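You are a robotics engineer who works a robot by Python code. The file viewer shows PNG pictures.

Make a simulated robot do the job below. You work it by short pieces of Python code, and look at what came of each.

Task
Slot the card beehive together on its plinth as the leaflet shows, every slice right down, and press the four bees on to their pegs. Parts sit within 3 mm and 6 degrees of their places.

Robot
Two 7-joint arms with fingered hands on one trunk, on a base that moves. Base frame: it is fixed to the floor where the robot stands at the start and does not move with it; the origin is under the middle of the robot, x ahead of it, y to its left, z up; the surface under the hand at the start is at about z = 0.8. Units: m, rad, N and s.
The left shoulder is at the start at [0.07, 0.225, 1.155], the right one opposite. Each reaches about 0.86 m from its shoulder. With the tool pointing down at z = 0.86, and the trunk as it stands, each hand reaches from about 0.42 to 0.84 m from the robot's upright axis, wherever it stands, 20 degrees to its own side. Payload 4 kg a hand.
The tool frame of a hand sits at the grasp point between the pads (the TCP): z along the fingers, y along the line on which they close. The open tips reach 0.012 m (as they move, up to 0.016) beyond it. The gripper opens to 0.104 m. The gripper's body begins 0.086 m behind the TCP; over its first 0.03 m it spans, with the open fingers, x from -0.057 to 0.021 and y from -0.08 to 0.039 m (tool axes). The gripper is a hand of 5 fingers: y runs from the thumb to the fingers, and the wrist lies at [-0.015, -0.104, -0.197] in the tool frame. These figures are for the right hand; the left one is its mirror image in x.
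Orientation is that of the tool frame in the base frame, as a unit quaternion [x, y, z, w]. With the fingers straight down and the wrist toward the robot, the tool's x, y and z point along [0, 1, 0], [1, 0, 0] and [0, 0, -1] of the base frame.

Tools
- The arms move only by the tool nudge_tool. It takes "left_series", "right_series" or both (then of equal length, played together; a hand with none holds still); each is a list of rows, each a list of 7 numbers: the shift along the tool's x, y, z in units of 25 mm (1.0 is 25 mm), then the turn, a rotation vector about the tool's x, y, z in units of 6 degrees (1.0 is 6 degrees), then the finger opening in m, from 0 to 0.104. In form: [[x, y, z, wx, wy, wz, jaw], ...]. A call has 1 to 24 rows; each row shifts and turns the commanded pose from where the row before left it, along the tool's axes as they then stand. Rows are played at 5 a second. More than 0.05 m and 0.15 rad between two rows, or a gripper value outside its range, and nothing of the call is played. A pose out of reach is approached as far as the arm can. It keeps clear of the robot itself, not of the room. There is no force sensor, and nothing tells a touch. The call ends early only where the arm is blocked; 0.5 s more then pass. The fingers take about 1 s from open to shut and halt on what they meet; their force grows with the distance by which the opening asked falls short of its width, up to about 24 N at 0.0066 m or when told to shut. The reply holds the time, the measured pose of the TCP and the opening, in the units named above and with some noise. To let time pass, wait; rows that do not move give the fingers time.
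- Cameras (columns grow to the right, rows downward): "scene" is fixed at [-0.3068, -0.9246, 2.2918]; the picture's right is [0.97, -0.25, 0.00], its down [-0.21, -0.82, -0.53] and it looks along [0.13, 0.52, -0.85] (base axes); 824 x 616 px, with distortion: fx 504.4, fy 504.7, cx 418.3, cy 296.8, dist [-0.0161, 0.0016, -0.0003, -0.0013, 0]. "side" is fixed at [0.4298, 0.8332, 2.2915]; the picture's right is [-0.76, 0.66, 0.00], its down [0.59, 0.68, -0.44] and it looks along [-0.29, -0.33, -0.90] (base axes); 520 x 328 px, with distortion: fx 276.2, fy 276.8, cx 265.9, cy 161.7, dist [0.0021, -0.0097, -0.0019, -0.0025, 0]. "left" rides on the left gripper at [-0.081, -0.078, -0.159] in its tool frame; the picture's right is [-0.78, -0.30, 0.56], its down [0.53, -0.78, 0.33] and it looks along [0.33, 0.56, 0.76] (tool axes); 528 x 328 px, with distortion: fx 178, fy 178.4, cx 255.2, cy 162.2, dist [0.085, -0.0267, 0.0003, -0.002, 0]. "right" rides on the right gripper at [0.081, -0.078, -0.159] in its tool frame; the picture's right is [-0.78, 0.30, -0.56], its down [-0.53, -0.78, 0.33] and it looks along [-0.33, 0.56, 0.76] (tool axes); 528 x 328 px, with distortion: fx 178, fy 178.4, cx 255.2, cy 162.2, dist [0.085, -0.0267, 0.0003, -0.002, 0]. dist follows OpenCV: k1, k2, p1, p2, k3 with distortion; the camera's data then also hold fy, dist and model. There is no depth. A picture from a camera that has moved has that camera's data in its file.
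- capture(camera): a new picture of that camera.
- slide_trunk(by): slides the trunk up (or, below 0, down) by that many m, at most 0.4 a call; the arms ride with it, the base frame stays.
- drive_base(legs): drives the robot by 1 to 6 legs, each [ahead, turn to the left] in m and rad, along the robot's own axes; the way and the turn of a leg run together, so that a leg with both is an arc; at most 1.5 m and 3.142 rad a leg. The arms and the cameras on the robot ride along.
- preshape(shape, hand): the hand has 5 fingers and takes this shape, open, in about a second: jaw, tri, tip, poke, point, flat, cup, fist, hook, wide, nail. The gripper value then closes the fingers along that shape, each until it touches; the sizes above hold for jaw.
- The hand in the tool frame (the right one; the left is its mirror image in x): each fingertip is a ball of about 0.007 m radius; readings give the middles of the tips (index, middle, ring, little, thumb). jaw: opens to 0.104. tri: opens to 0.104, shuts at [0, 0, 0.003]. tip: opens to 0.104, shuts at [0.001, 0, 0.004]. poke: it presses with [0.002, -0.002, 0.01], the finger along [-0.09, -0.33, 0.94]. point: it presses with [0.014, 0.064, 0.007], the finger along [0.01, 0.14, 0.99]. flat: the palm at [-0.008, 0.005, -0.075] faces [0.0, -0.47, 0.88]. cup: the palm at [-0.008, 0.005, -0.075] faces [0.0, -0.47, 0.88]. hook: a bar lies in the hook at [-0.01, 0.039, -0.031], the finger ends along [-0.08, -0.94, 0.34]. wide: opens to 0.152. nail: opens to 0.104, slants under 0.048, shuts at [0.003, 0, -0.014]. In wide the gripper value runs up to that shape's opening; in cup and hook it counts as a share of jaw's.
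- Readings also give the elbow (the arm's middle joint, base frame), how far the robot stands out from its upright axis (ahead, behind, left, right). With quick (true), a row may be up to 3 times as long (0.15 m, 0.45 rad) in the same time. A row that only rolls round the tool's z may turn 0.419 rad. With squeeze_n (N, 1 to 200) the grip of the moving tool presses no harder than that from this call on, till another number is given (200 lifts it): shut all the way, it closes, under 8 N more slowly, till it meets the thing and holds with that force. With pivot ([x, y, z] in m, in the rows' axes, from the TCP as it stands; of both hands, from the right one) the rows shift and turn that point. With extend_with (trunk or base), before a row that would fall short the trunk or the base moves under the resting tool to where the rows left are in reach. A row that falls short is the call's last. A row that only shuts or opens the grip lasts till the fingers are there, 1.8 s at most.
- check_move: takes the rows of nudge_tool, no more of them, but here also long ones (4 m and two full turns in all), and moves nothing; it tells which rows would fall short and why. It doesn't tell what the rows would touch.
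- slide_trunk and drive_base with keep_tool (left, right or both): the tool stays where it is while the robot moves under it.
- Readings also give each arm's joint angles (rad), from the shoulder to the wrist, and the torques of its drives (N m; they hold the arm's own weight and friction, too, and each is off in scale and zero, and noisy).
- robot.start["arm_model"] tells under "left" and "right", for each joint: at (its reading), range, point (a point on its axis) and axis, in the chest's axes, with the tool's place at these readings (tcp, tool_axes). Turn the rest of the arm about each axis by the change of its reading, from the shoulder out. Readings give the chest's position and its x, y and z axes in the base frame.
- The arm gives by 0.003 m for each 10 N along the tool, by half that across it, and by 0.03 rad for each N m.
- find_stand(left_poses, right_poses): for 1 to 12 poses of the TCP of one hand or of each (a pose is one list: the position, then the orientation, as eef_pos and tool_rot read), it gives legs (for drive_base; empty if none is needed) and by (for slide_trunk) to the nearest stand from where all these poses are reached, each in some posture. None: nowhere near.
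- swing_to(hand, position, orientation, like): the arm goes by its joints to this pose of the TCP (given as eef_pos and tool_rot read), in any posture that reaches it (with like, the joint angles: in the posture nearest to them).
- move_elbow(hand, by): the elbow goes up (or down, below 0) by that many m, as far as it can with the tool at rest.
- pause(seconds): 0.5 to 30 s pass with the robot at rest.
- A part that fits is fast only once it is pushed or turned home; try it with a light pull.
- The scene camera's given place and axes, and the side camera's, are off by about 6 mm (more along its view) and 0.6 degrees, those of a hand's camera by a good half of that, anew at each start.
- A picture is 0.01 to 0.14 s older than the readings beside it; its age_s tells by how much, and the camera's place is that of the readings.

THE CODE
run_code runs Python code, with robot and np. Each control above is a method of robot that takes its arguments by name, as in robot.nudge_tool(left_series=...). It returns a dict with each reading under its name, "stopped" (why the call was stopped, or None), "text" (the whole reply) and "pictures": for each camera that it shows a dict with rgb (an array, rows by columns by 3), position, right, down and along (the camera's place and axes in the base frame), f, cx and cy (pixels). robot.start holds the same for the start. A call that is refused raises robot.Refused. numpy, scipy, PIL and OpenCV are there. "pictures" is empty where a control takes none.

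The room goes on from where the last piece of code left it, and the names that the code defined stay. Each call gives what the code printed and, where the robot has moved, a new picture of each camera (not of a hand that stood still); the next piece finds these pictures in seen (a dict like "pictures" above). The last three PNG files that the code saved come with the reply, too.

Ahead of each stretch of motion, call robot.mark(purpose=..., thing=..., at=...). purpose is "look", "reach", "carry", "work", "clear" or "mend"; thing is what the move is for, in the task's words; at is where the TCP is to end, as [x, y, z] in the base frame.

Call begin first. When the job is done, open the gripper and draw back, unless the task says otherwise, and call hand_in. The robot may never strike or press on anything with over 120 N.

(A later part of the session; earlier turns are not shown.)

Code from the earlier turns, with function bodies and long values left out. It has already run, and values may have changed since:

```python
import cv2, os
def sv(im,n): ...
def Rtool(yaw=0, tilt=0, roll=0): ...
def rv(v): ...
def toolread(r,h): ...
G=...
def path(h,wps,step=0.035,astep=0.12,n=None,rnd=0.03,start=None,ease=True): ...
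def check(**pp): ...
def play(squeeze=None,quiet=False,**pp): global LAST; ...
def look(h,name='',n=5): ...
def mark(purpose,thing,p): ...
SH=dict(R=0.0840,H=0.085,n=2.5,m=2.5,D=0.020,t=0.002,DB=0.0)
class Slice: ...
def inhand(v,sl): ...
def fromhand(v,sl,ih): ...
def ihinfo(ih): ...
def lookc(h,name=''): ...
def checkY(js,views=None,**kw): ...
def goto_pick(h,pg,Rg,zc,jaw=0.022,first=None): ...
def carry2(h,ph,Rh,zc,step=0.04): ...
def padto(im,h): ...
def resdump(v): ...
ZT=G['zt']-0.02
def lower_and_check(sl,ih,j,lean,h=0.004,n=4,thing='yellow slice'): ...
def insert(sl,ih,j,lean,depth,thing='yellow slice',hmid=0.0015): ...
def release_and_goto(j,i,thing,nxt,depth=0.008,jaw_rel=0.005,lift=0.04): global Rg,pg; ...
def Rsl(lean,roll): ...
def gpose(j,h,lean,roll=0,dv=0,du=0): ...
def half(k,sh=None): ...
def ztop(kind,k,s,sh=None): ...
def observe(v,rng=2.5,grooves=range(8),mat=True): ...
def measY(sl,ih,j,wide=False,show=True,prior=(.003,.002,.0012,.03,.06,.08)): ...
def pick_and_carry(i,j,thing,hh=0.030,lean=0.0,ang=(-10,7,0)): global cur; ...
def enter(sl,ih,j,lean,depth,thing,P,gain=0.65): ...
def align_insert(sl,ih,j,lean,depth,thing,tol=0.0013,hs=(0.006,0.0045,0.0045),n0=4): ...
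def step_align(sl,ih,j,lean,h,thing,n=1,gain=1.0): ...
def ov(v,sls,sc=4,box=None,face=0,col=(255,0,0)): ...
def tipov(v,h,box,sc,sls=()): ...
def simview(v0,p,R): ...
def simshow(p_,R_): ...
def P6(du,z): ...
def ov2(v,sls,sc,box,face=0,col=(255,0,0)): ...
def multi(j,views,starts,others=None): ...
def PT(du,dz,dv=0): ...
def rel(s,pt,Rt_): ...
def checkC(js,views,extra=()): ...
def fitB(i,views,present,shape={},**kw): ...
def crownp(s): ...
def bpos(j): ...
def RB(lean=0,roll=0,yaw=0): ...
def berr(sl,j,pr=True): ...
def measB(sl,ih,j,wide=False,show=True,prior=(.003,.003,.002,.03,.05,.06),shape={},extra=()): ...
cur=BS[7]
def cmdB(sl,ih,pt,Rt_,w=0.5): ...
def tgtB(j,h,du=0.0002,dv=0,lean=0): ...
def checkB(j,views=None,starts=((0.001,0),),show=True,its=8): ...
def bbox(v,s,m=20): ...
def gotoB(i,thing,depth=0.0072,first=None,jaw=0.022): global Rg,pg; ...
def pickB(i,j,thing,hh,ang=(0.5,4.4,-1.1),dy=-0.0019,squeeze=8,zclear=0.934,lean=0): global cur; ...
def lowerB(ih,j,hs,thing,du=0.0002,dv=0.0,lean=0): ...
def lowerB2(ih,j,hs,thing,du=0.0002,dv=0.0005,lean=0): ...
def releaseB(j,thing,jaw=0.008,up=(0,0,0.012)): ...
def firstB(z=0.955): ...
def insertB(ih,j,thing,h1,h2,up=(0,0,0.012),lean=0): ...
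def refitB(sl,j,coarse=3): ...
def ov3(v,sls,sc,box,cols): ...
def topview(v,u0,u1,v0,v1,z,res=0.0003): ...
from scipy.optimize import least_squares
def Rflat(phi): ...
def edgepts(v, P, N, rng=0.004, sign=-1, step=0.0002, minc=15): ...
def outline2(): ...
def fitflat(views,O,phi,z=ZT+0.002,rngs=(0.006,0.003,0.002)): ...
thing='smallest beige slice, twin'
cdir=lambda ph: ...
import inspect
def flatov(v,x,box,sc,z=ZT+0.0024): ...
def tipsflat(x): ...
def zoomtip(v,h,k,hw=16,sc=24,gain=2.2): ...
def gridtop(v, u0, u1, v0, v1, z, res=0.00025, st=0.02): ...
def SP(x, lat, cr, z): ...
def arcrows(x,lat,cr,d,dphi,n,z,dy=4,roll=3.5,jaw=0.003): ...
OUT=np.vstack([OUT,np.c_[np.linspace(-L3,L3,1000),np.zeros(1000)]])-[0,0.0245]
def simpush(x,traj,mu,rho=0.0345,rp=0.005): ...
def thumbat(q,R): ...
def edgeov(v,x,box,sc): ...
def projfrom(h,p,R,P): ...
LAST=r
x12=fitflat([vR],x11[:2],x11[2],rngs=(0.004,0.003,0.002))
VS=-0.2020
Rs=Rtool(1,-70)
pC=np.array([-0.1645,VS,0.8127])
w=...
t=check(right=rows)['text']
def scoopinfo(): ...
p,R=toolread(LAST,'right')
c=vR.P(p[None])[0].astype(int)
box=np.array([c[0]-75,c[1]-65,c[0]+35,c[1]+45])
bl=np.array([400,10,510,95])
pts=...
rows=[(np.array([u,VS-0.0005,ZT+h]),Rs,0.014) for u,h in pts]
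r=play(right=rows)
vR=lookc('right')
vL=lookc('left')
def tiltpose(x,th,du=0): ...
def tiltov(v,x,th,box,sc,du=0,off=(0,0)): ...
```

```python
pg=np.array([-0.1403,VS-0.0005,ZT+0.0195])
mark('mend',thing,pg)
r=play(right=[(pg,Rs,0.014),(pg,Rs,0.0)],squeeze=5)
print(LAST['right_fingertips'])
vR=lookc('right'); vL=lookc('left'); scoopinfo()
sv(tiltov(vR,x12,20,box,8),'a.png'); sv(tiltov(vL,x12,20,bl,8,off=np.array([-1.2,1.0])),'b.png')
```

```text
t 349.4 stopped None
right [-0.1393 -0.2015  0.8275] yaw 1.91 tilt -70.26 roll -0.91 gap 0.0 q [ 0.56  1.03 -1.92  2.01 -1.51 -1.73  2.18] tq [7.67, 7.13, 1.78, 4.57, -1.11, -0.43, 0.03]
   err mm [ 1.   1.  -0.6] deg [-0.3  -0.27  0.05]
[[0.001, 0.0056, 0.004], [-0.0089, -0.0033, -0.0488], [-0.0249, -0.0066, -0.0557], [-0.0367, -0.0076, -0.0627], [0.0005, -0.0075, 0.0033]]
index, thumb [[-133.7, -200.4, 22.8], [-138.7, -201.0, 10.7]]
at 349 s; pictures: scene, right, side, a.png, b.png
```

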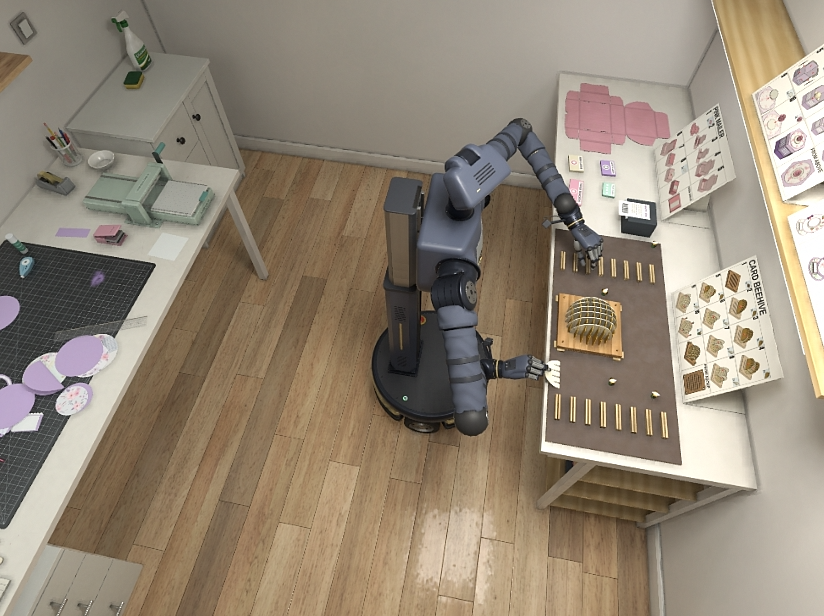

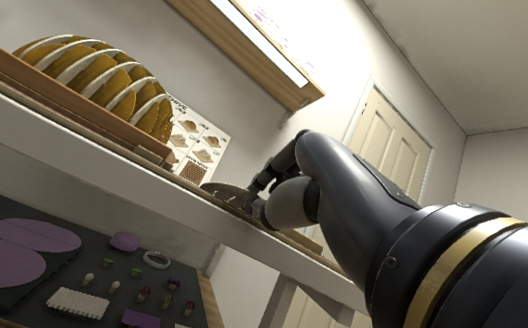

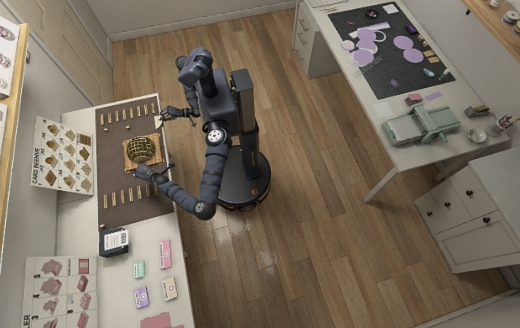

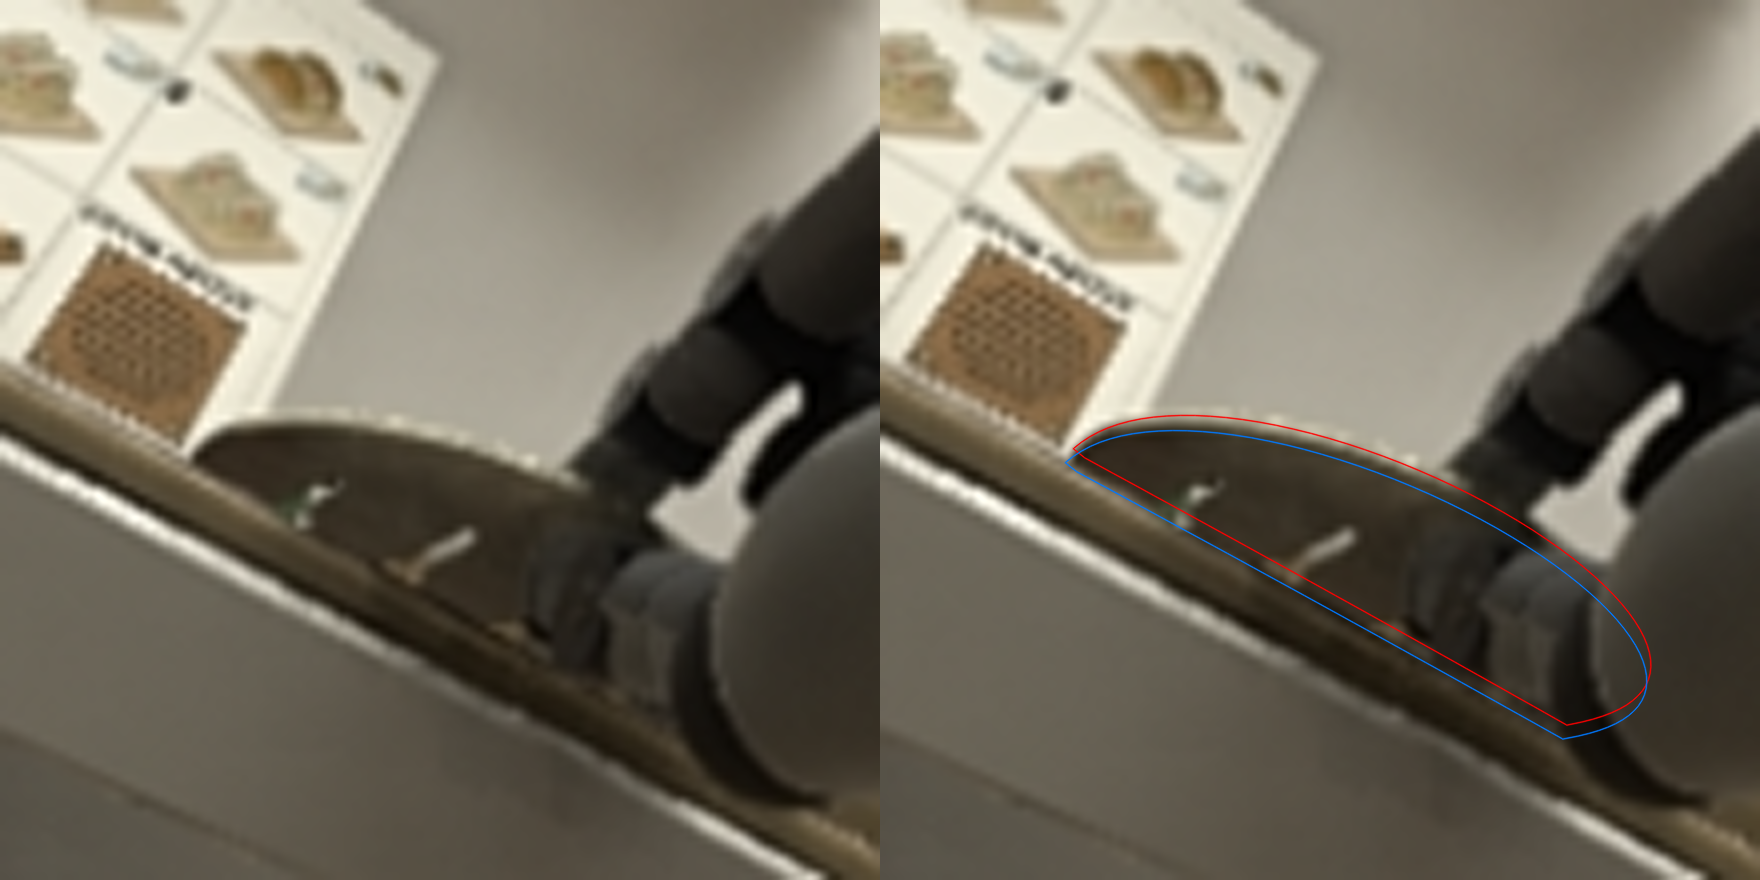

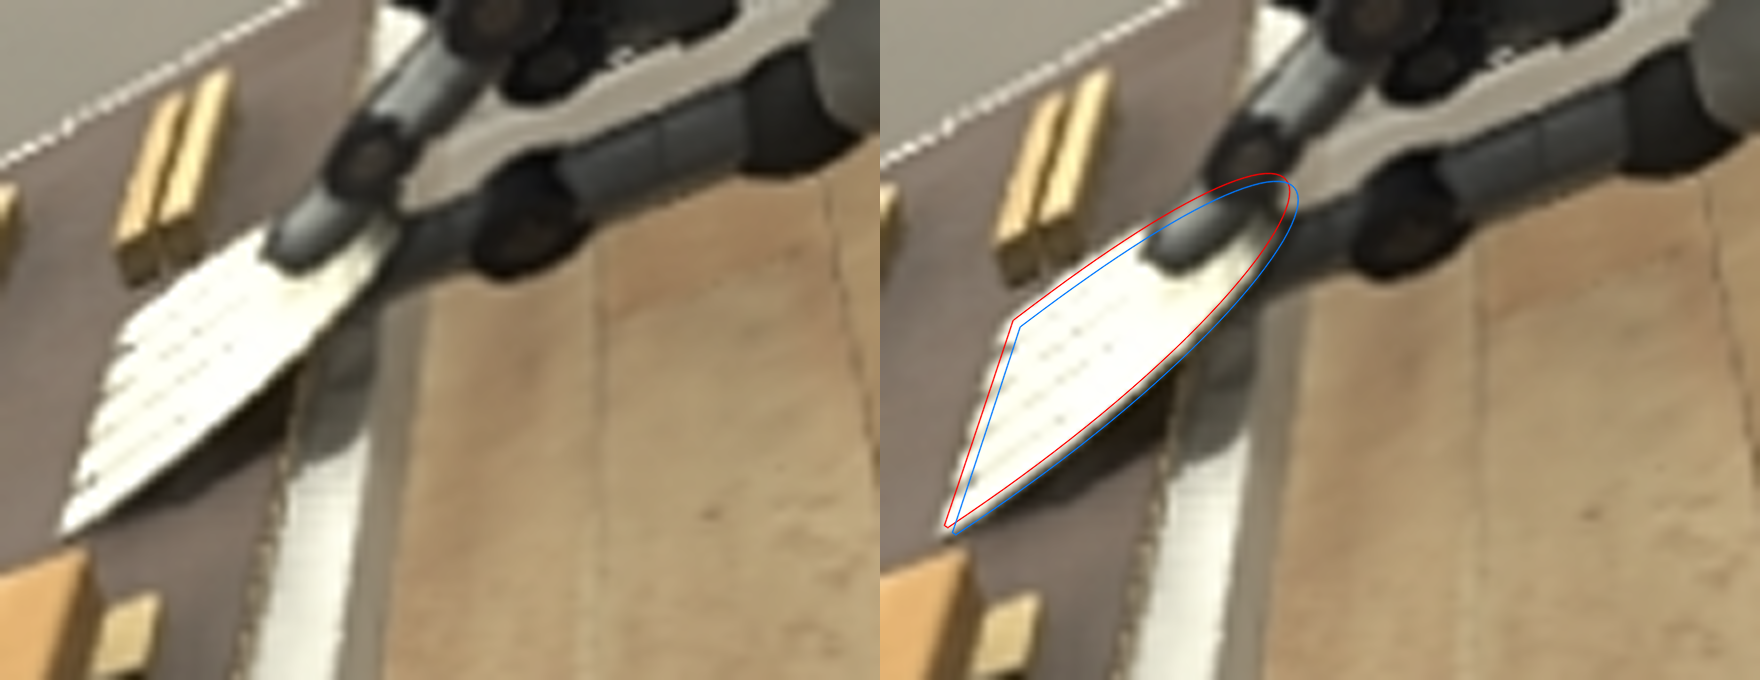

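```python
o,lat,cc,n=tiltpose(np.array([-0.0970,-0.2020,180.]),21)
cur.p=o+0.0012*n; cur.R=np.c_[n,lat,cc]
ih=inhand(vR,cur); print(ihinfo(ih))
w=[(np.array([-0.132,VS,0.846]),Rtool(1,-69),0.),(np.array([-0.10,-0.2,0.875]),Rtool(2,-54),0.),(np.array([-0.07,-0.195,0.90]),Rtool(5,-22),0.),(np.array([-0.05,-0.19,0.915]),Rtool(22,-2),0.),(np.array([-0.035,-0.175,0.925]),Rtool(60,0),0.)]
rows=path('right',w,astep=0.125,step=0.02,rnd=0.008); print(len(rows))
Q=np.array([[0,0.047,0],[0,-0.047,0]])@ih[1].T+ih[0]
for q in rows[::2]: print(np.round(q[0],3), np.round((q[0]+Q@q[1].T-[0,0,ZT])*1e3).tolist())
t=check(right=rows)['text']
```

```text
inhand p [-0.6 -2.3 47. ] yaw -0.46 lean 1.09 roll -0.92
21
[-0.137 -0.202  0.836] [[-93.0, -155.0, 9.0], [-93.0, -249.0, 9.0]]
[-0.116 -0.201  0.86 ] [[-76.0, -154.0, 27.0], [-76.0, -248.0, 27.0]]
[-0.096 -0.199  0.879] [[-63.0, -151.0, 37.0], [-60.0, -245.0, 38.0]]
[-0.084 -0.197  0.889] [[-60.0, -149.0, 40.0], [-55.0, -243.0, 41.0]]
[-0.072 -0.195  0.898] [[-58.0, -148.0, 45.0], [-52.0, -241.0, 46.0]]
[-0.062 -0.193  0.906] [[-62.0, -146.0, 50.0], [-44.0, -238.0, 53.0]]
[-0.052 -0.191  0.913] [[-67.0, -147.0, 57.0], [-35.0, -235.0, 59.0]]
[-0.046 -0.186  0.918] [[-71.0, -147.0, 61.0], [-23.0, -228.0, 63.0]]
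[-0.041 -0.181  0.921] [[-74.0, -149.0, 64.0], [-9.0, -217.0, 66.0]]
[-0.037 -0.177  0.924] [[-76.0, -152.0, 67.0], [0.0, -207.0, 69.0]]
[-0.035 -0.175  0.925] [[-76.0, -153.0, 69.0], [5.0, -201.0, 70.0]]
every row is in reach
right fingertips at the last pose, as now bent (base frame): [[0.374, -0.391, 0.92], [0.372, -0.405, 0.972], [0.379, -0.42, 0.98], [0.385, -0.43, 0.987], [0.363, -0.4, 0.921]]
at 349 s; pictures: scene, side
```

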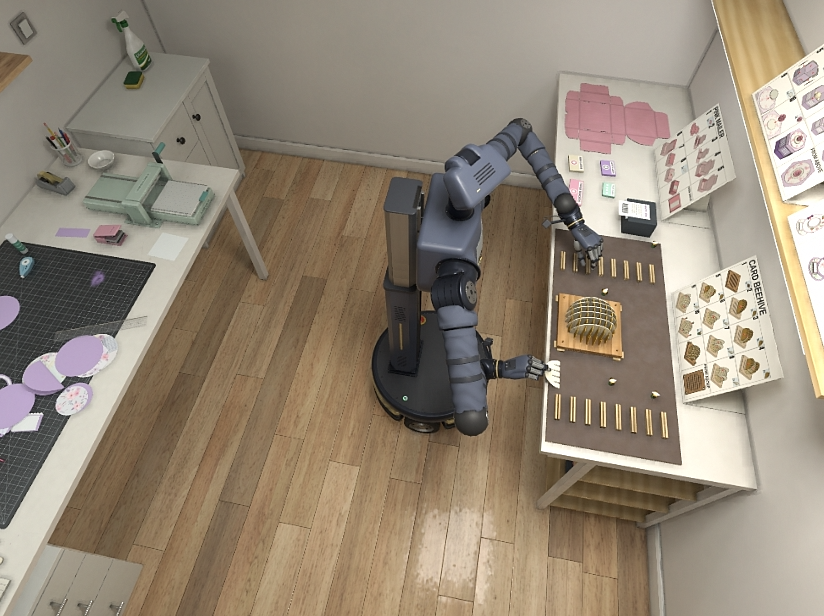

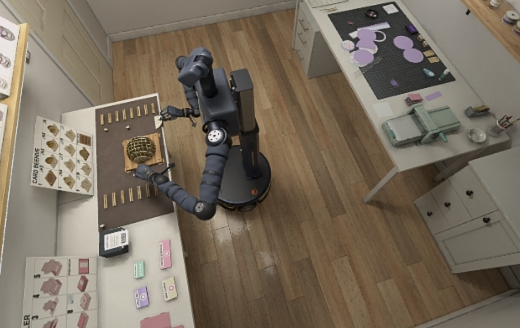

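```python
w[-1]=(np.array([-0.018,-0.145,0.938]),Rtool(86,0),0.)
rows=path('right',w,astep=0.135,step=0.02,rnd=0.008); print(len(rows))
if len(rows)>24: rows=path('right',w,astep=0.135,step=0.02,rnd=0.008,n=24)
t=check(right=rows)['text']; assert t.startswith('every')
mark('carry',thing,rows[-1][0])
r=play(right=rows); print(LAST['right_fingertips'])
a=look('right'); b=look('left'); fromhand(a,cur,ih)
sv(np.hstack([padto(np.vstack(ov2(a,[cur],5,bbox(a,cur))),1300),padto(np.vstack(ov2(b,[cur],7,bbox(b,cur))),1300)]),'b.png')
```

```text
24
every row is in reach
right fingertips at the last pose, as now bent (base frame): [[0.399, -0.369, 0.933], [0.403, -0.382, 0.985], [0.416, -0.393, 0.993], [0.426, -0.399, 1.0], [0.393, -0.382, 0.934]]
t 354.7 stopped None
right [-0.0187 -0.1425  0.937 ] yaw 85.98 tilt -0.03 roll -0.11 gap 0.0003 q [ 1.51  0.95 -1.55  1.68  2.02 -1.1  -0.89] tq [21.8, 0.48, 5.3, -0.19, 0.84, 0.38, -0.03]
   err mm [-0.7  2.5 -1. ] deg [ 0.02 -0.11 -0.02]
[[0.0012, 0.0054, 0.0034], [-0.0082, -0.003, -0.0571], [-0.0252, -0.006, -0.064], [-0.0366, -0.0061, -0.0686], [-0.0005, -0.0067, 0.0015]]
at 355 s; pictures: scene, right, side, b.png
```

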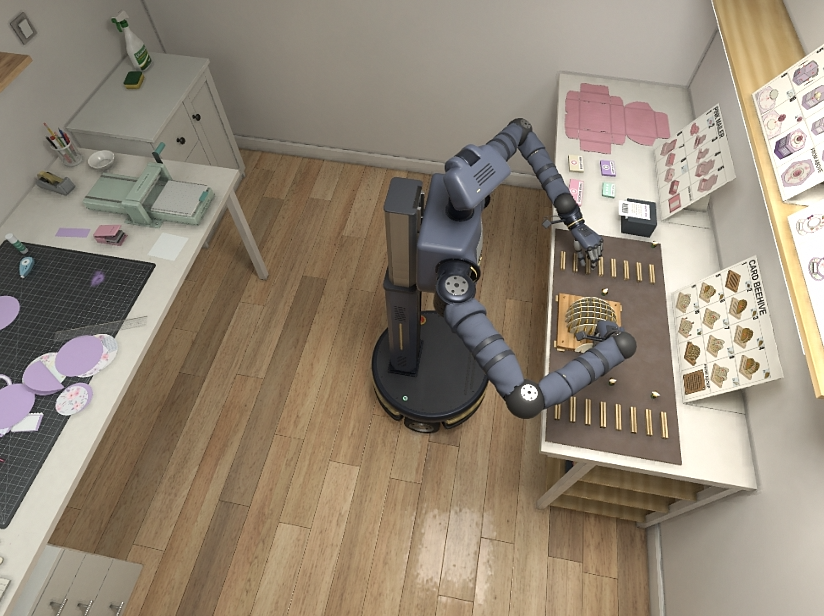

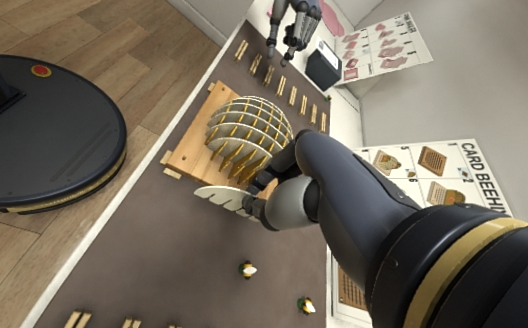

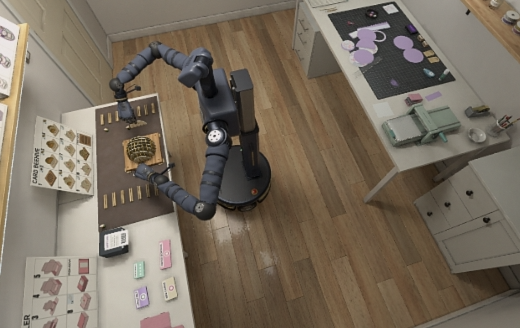

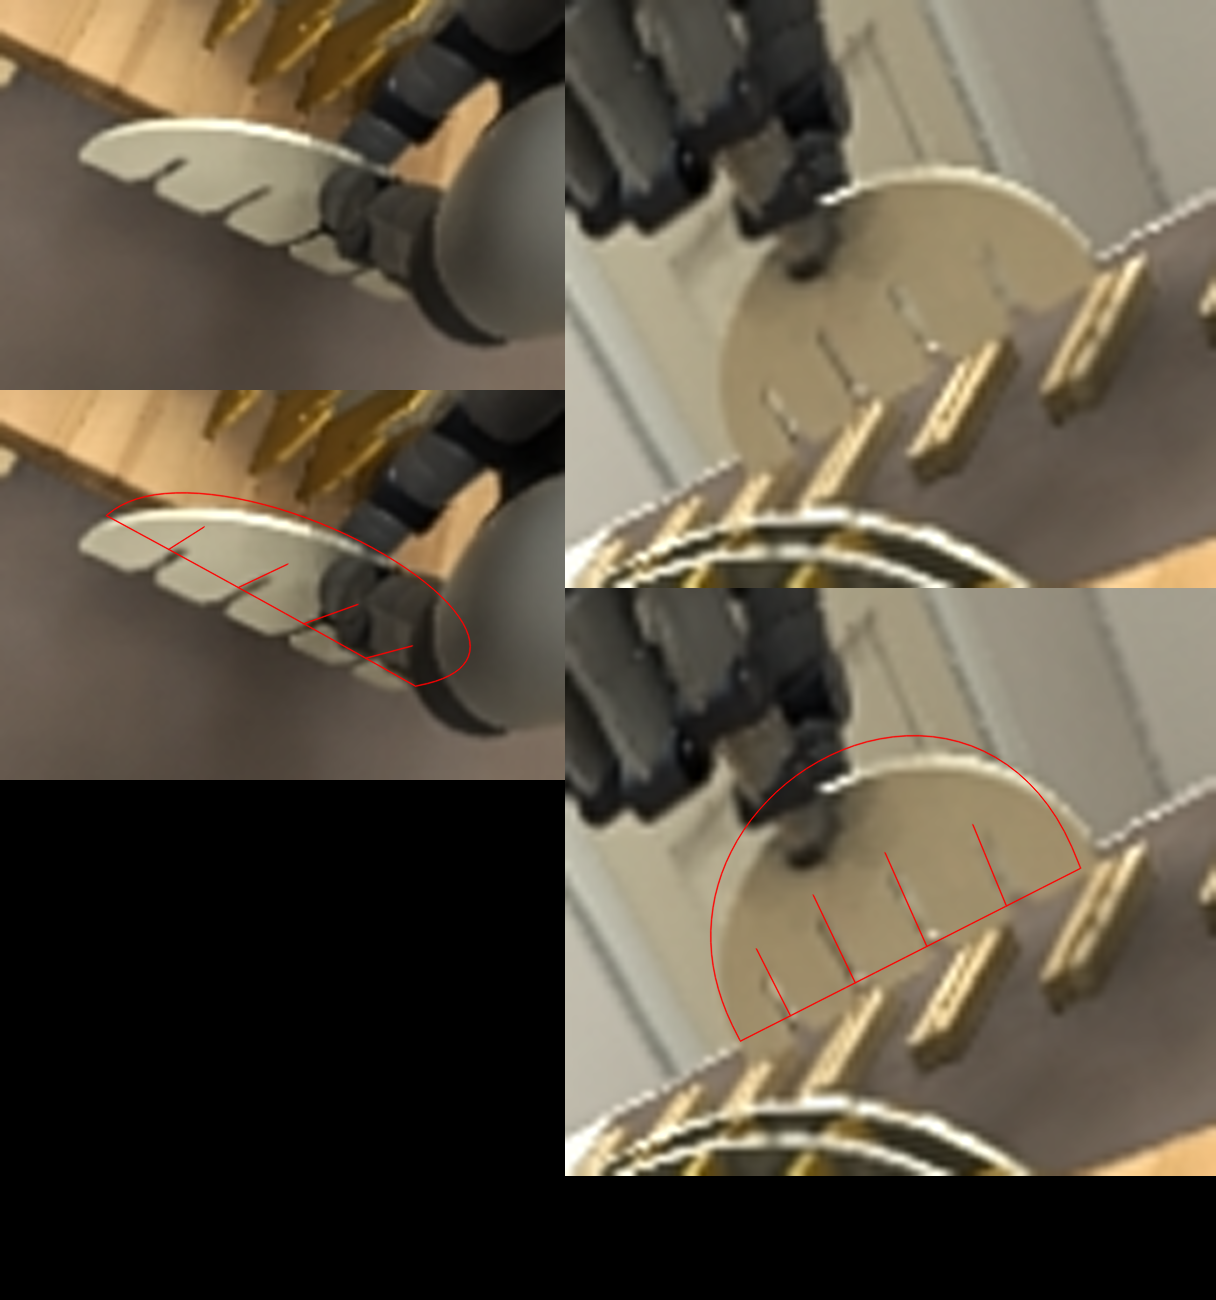

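```python
ih0=ih
pr,Rr=toolread(LAST,'right')
fromhand(a,cur,ih0)
pc=pr+Rr@np.array([0.0003,-0.0007,0.0025])
best=None
for yw,ln in((-6,7),):
    Rn=Rr@rv([0,0,np.radians(-yw)])@rv([np.radians(ln),0,0])@ih0[1]
    cur.R=Rn; cur.p=pc-0.0455*Rn[:,2]
    ihg=inhand(a,cur); print(ihinfo(ihg))
ih=measB(cur,ihg,0,wide=True,prior=(.003,.003,.003,.05,.1,.12))
a,b=cur.views
sv(np.hstack([padto(np.vstack(ov2(a,[cur],6,bbox(a,cur))),1200),padto(np.vstack(ov2(b,[cur],7,bbox(b,cur))),1200)]),'b.png')
```

```text
inhand p [ 0.4 -6.2 47.2] yaw -6.49 lean 8.09 roll -0.94
locate  right 46 rms 0.60 [ 0.48  0.09  0.36  0.31  0.22 -0.67]
locate  left 45 rms 0.48 [ 1.1   0.18 -0.46  0.62 -0.14 -0.9 ]
pred B0 bottom: du -15.12  dv(near,mid,far) [-68.26 -76.35 -84.44]  h [60.3 61.2 62.1] | crown du -14.79 dv -68.70 h 115.0
p [ -18.6 -149.2  882.9] yaw 87.85 lean 8.78 roll -3.15 [(18.8, 1345), (16.0, 1730)] its 8 last [-0.03 -0.04 -0.04  2.01 -1.19 -0.41] sd [0.06 0.07 0.08 2.28 2.51 1.82] {}
B0 bottom: du -14.79  dv(near,mid,far) [-75.04 -76.04 -77.05]  h [51.8 54.3 56.8] | crown du -17.53 dv -67.67 h 107.9
inhand p [ 0.1 -5.9 54.1] yaw 1.89 lean 8.82 roll -3.01
at 355 s; pictures: a.png, b.png
```

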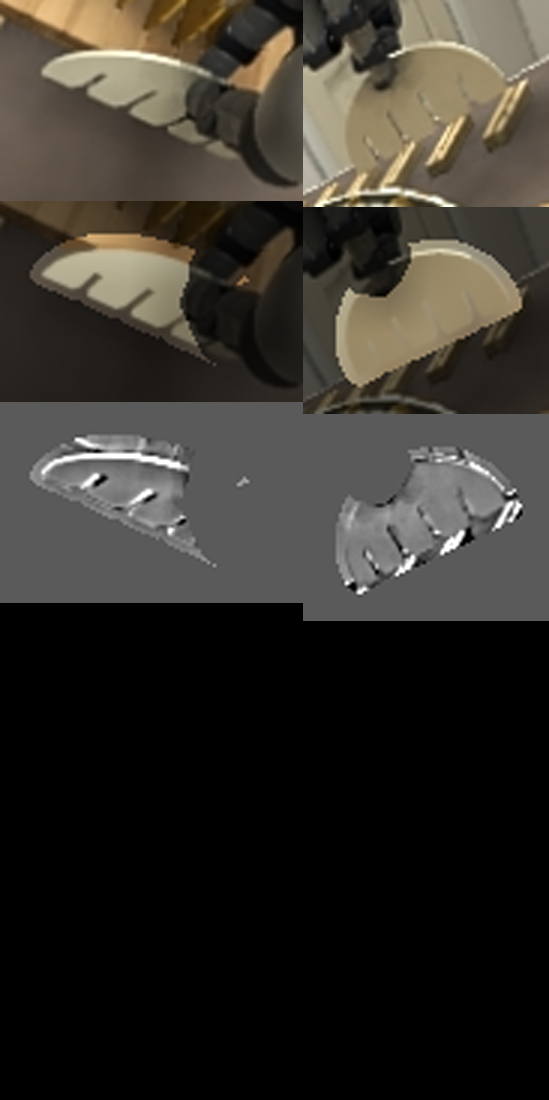

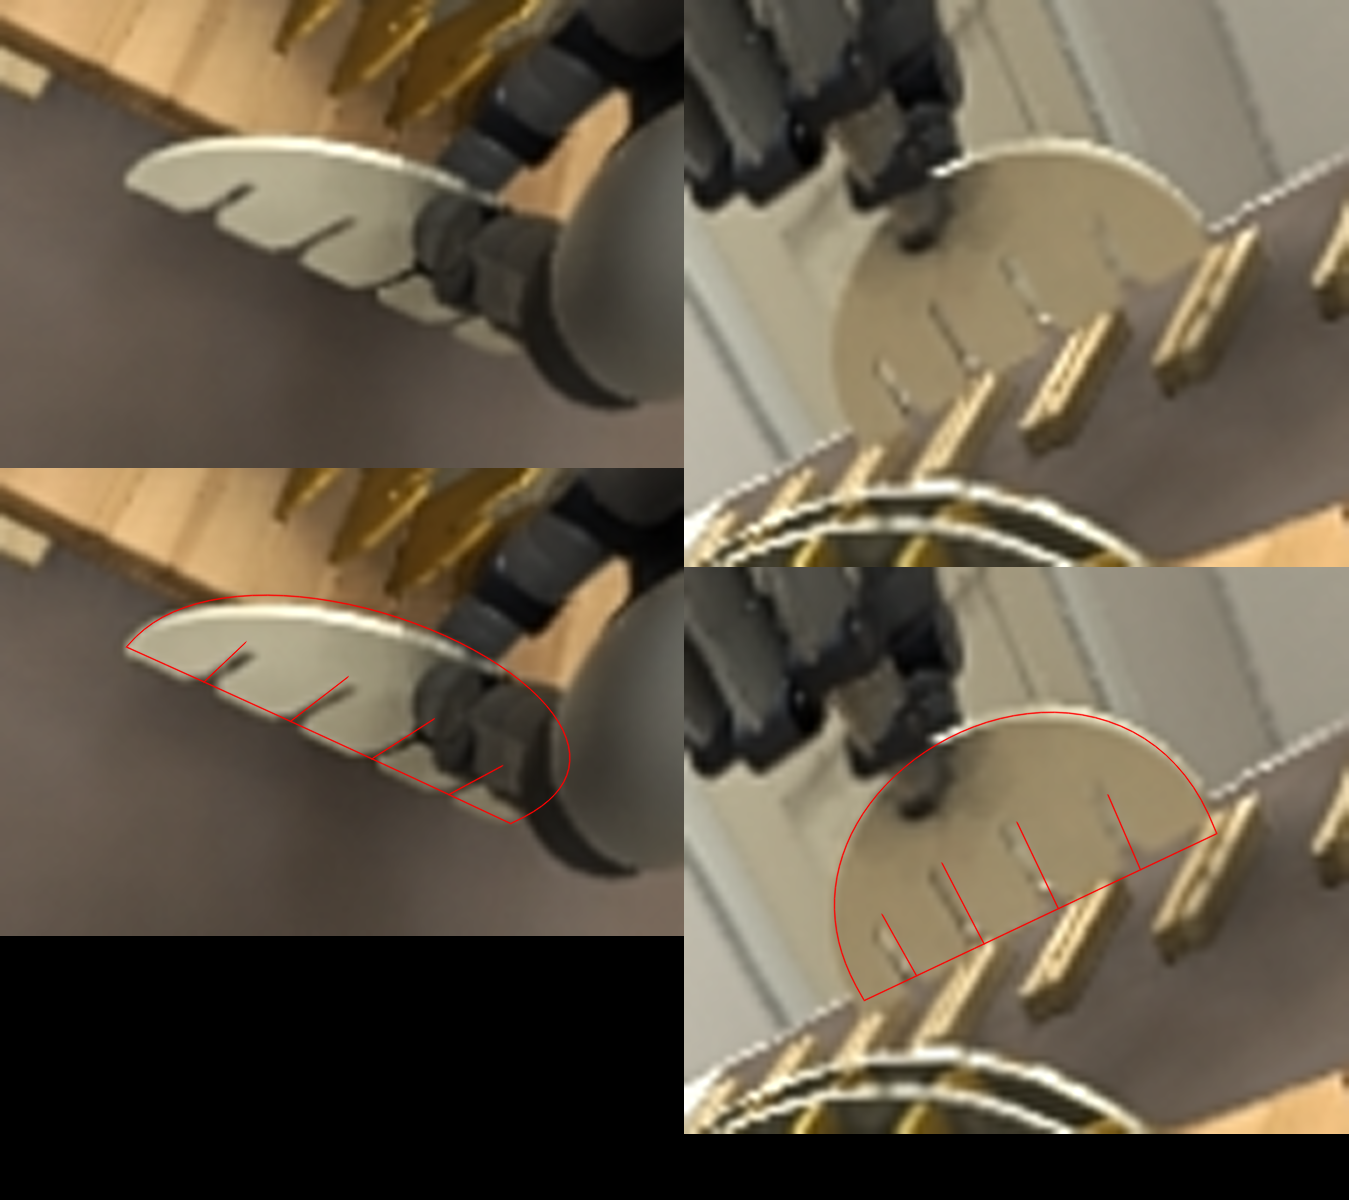

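```python
def zoomg(v,box,sc,gain=1.0,st=5):
    im=cv2.resize(np.clip(v.rgb[box[1]:box[3],box[0]:box[2]]*float(gain),0,255).astype(np.uint8),None,fx=sc,fy=sc,interpolation=cv2.INTER_LANCZOS4)
    for x in range(-(-box[0]//10)*10,box[2],10):
        X=int((x-box[0]+0.5)*sc); cv2.line(im,(X,0),(X,8),(0,255,255),1); cv2.putText(im,str(x),(X-12,20),0,0.4,(0,255,255),1)
    for y in range(-(-box[1]//10)*10,box[3],10):
        Y=int((y-box[1]+0.5)*sc); cv2.line(im,(0,Y),(8,Y),(0,255,255),1); cv2.putText(im,str(y),(10,Y+4),0,0.4,(0,255,255),1)
    return im
print(bbox(a,cur),bbox(b,cur))
bA=[185,170,275,230]; bB=[int(x) for x in bbox(b,cur)]
sv(zoomg(a,bA,16,1.3),'a.png'); sv(zoomg(b,bB,14,1.2),'b.png')
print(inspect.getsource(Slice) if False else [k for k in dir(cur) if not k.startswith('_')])
print(SH if 'SH' in globals() else '', G)
```

```text
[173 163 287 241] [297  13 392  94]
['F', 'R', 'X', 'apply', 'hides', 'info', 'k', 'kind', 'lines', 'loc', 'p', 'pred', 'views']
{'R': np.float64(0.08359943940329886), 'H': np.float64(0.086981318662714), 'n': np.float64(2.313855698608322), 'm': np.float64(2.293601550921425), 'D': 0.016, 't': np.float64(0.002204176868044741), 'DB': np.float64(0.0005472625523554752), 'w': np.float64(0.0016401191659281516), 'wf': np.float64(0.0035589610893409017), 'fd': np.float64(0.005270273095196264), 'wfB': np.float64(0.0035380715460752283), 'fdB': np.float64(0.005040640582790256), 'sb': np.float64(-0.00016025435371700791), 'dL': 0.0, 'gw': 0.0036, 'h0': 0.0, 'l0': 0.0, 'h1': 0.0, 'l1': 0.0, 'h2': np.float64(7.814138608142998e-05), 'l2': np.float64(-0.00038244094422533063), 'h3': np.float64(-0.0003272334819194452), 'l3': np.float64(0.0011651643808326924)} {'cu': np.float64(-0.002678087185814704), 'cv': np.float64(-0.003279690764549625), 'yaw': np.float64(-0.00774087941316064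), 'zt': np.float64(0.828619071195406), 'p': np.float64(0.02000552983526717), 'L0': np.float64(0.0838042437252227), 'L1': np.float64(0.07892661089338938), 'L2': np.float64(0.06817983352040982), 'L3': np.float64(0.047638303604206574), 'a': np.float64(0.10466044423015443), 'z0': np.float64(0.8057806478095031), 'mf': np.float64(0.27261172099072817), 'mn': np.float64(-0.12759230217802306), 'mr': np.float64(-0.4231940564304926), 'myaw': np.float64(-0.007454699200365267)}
at 355 s; pictures: a.png, b.png
```

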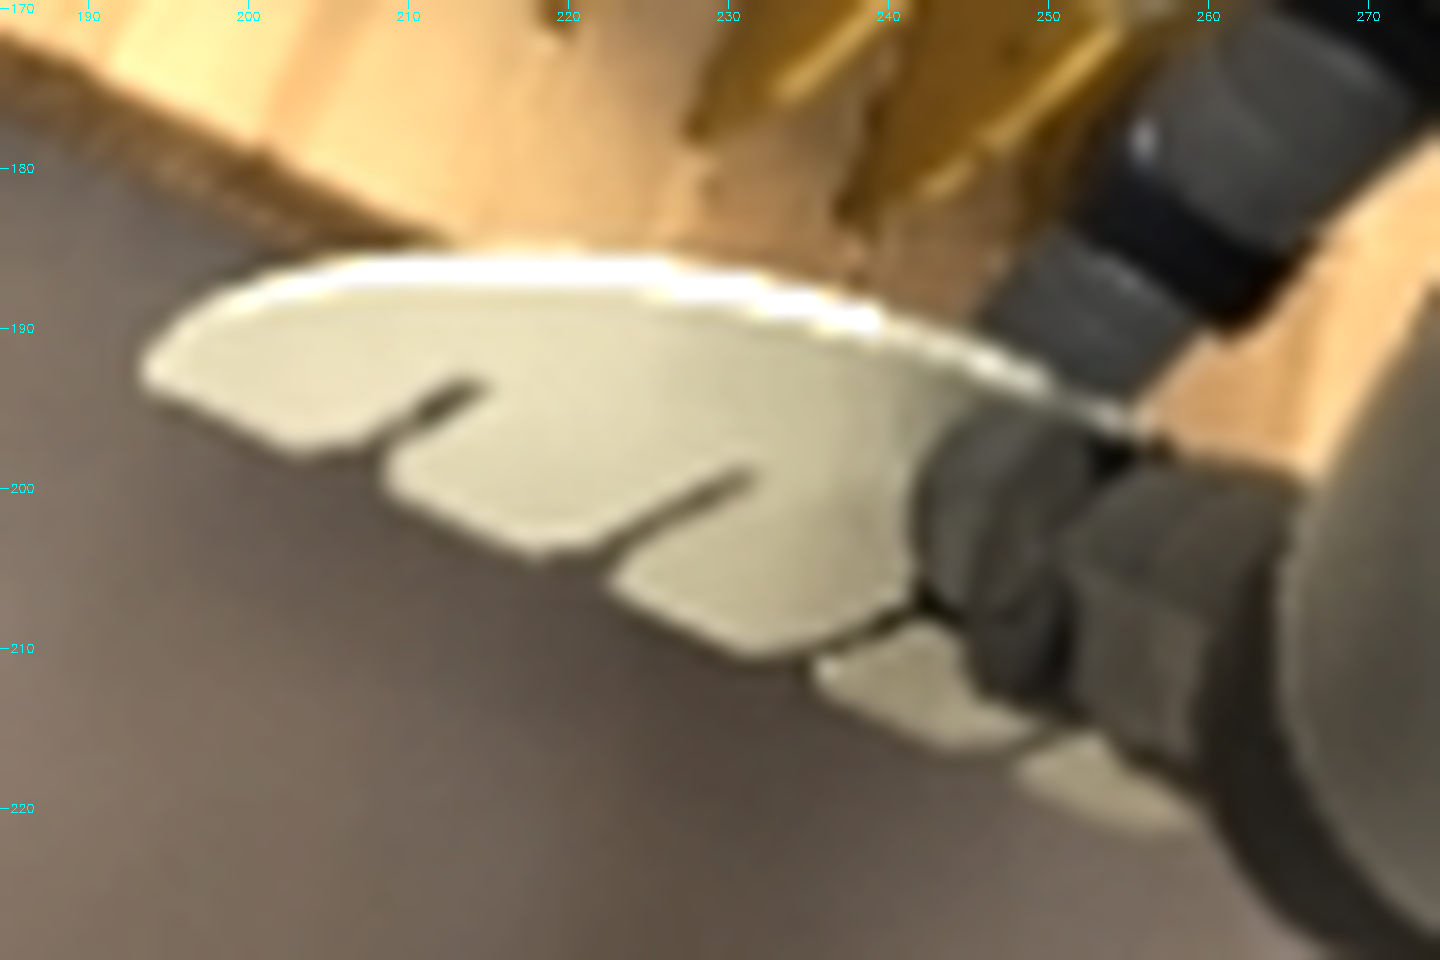

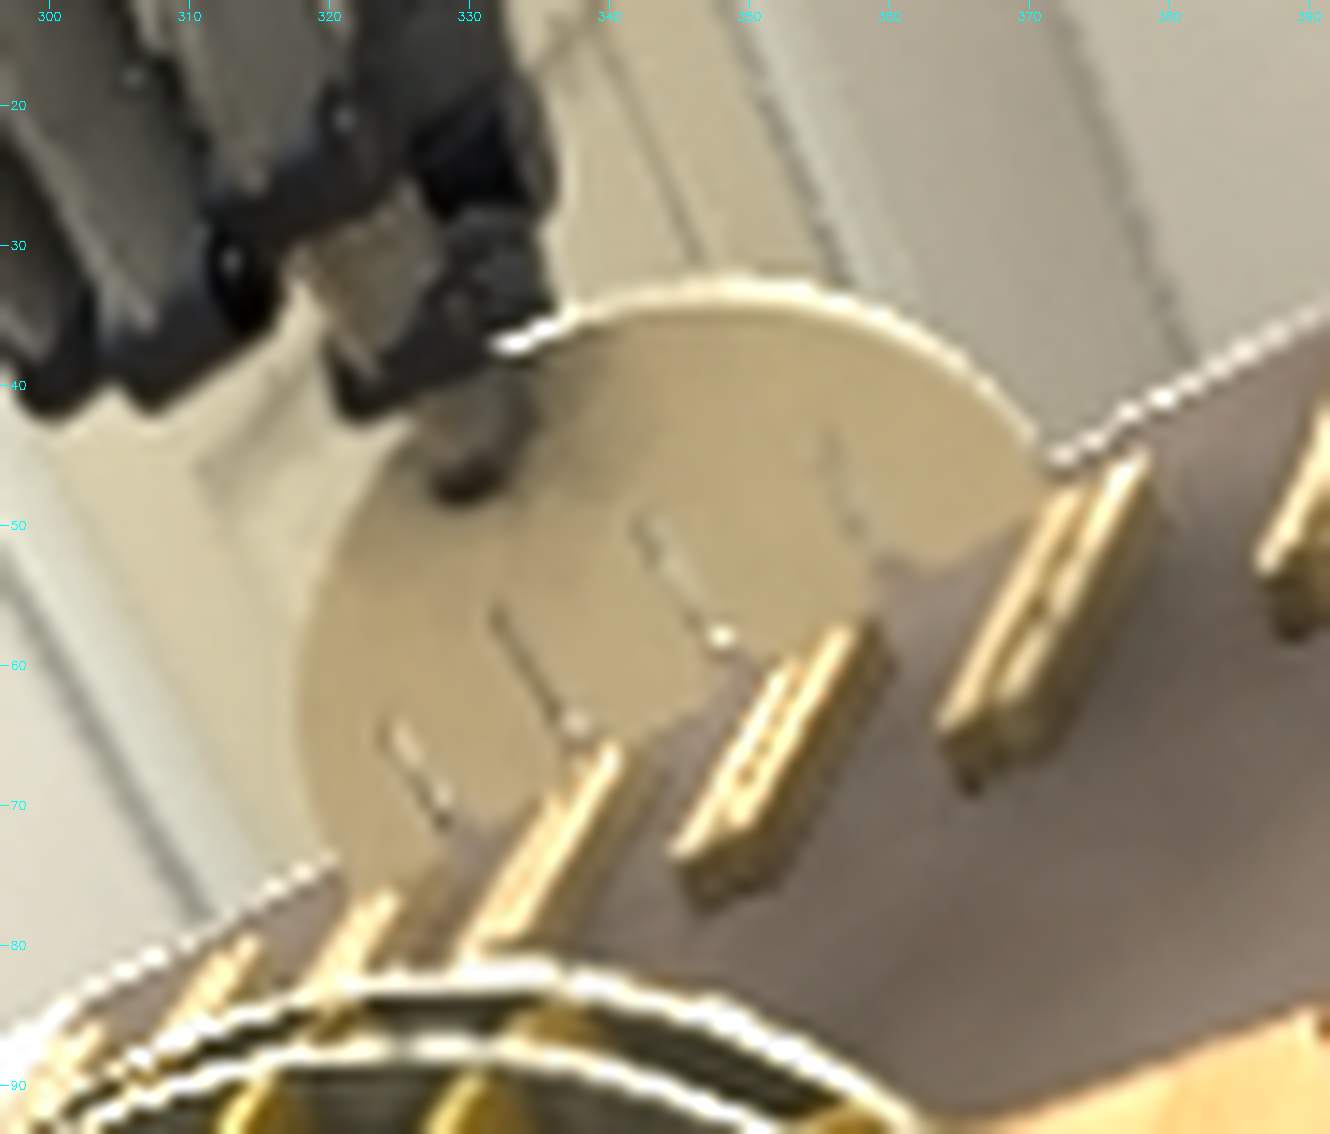

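```python
pa=lambda x,y: np.array([x/16-0.5+185,y/16-0.5+170]); pb=lambda x,y: np.array([x/14-0.5+297,y/14-0.5+13])
z10,z30=ztop('B',3,np.array([0.01,0.03]))/2*1e3
A=[((46.9,0),(140,382)),((33.5,0),(297,455)),((26.5,0),(383,490)),((13.5,0),(535,560)),((6.5,0),(608,590)),((-6.5,0),(745,657)),((-13.5,0),(812,688)),((-26.5,0),(945,752)),((-33.5,0),(1014,778)),((30,z30),(482,382)),((10,z10),(752,475))]
B=[((30,z30),(822,425)),((10,z10),(640,512)),((-10,z10),(492,605)),((-30,z30),(385,720)),((30,5),(870,545)),((10,5),(722,640)),((-10,5),(577,728)),((-30,5),(447,822)),((33.5,0),(925,575)),((6.5,0),(705,712))]
cA=[(1,(540,250)),(1,(800,292)),(1,(1000,352)),(1,(250,285)),(-1,(540,288)),(-1,(800,325))]
cB=[(1,(750,306)),(1,(620,322)),(1,(900,340)),(1,(298,690)),(1,(330,555)),(1,(318,820))]
Qo=OUT[:1500:5]+[0,0.0245]
p0,R0=cur.p.copy(),cur.R.copy()
def res(x):
    p=p0+x[:3]; R=rv(x[3:6])@R0; o=[]
    for v,pts,f,s,cs in((a,A,pa,-1,cA),(b,B,pb,1,cB)):
        P=np.array([[s*1.1,y,z] for (y,z),_ in pts])*1e-3; o.append((v.P(p+P@R.T)-np.array([f(*q) for _,q in pts])).ravel())
        for sg,q in cs:
            uv=v.P(p+np.c_[np.full(len(Qo),sg*0.0011),Qo]@R.T); d=uv-f(*q); i=np.clip(np.argmin((d**2).sum(1)),1,len(d)-2); t=uv[i+1]-uv[i-1]; t/=np.linalg.norm(t); o.append([d[i,0]*t[1]-d[i,1]*t[0]])
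    return np.concatenate(o)
s=least_squares(res,np.zeros(6),loss='soft_l1',f_scale=0.4,x_scale=[1e-3]*3+[0.02]*3); print(np.round(s.fun,1))
cur.p=p0+s.x[:3]; cur.R=rv(s.x[3:6])@R0; berr(cur,0); ih=inhand(a,cur); print(ihinfo(ih))
pr,Rr=a.tool(); T=np.array(LAST['right_fingertips'])[[0,4]]; print('tips in slice',np.round(((pr+T@Rr.T)-cur.p)@cur.R*1e3,1))
sv(np.hstack([padto(np.vstack(ov2(a,[cur],6,bbox(a,cur))),1200),padto(np.vstack(ov2(b,[cur],7,bbox(b,cur))),1200)]),'b.png')
```

```text
[ 0.2 -0.2  0.7 -0.1  0.5  0.1  0.2 -0.1  0.4  0.2  0.3 -0.   0.6  0.1  0.2 -0.2 -0.   0.1  0.2  0.3  0.2  0.5 -0.1  0.2 -0.2 -0.7  0.5  0.3  0.4  1.3  0.6
  0.3  0.9  0.5  0.6  0.4  1.5  0.8  0.6  0.9  0.6  0.8  0.6 -0.3  1.  -0.3  1.2 -1.  -1.2 -1.1 -0.7 -0.1 -0.2  0.4]
B0 bottom: du -15.18  dv(near,mid,far) [-76.24 -75.99 -75.73]  h [55.8 53.8 51.9] | crown du -12.92 dv -69.55 h 107.8
inhand p [ 0.5 -5.8 54.5] yaw 4.20 lean 6.82 roll 2.59
tips in slice [[ 5.1  2.3 52. ]
 [-7.2  1.5 52.5]]
at 355 s; pictures: b.png
```

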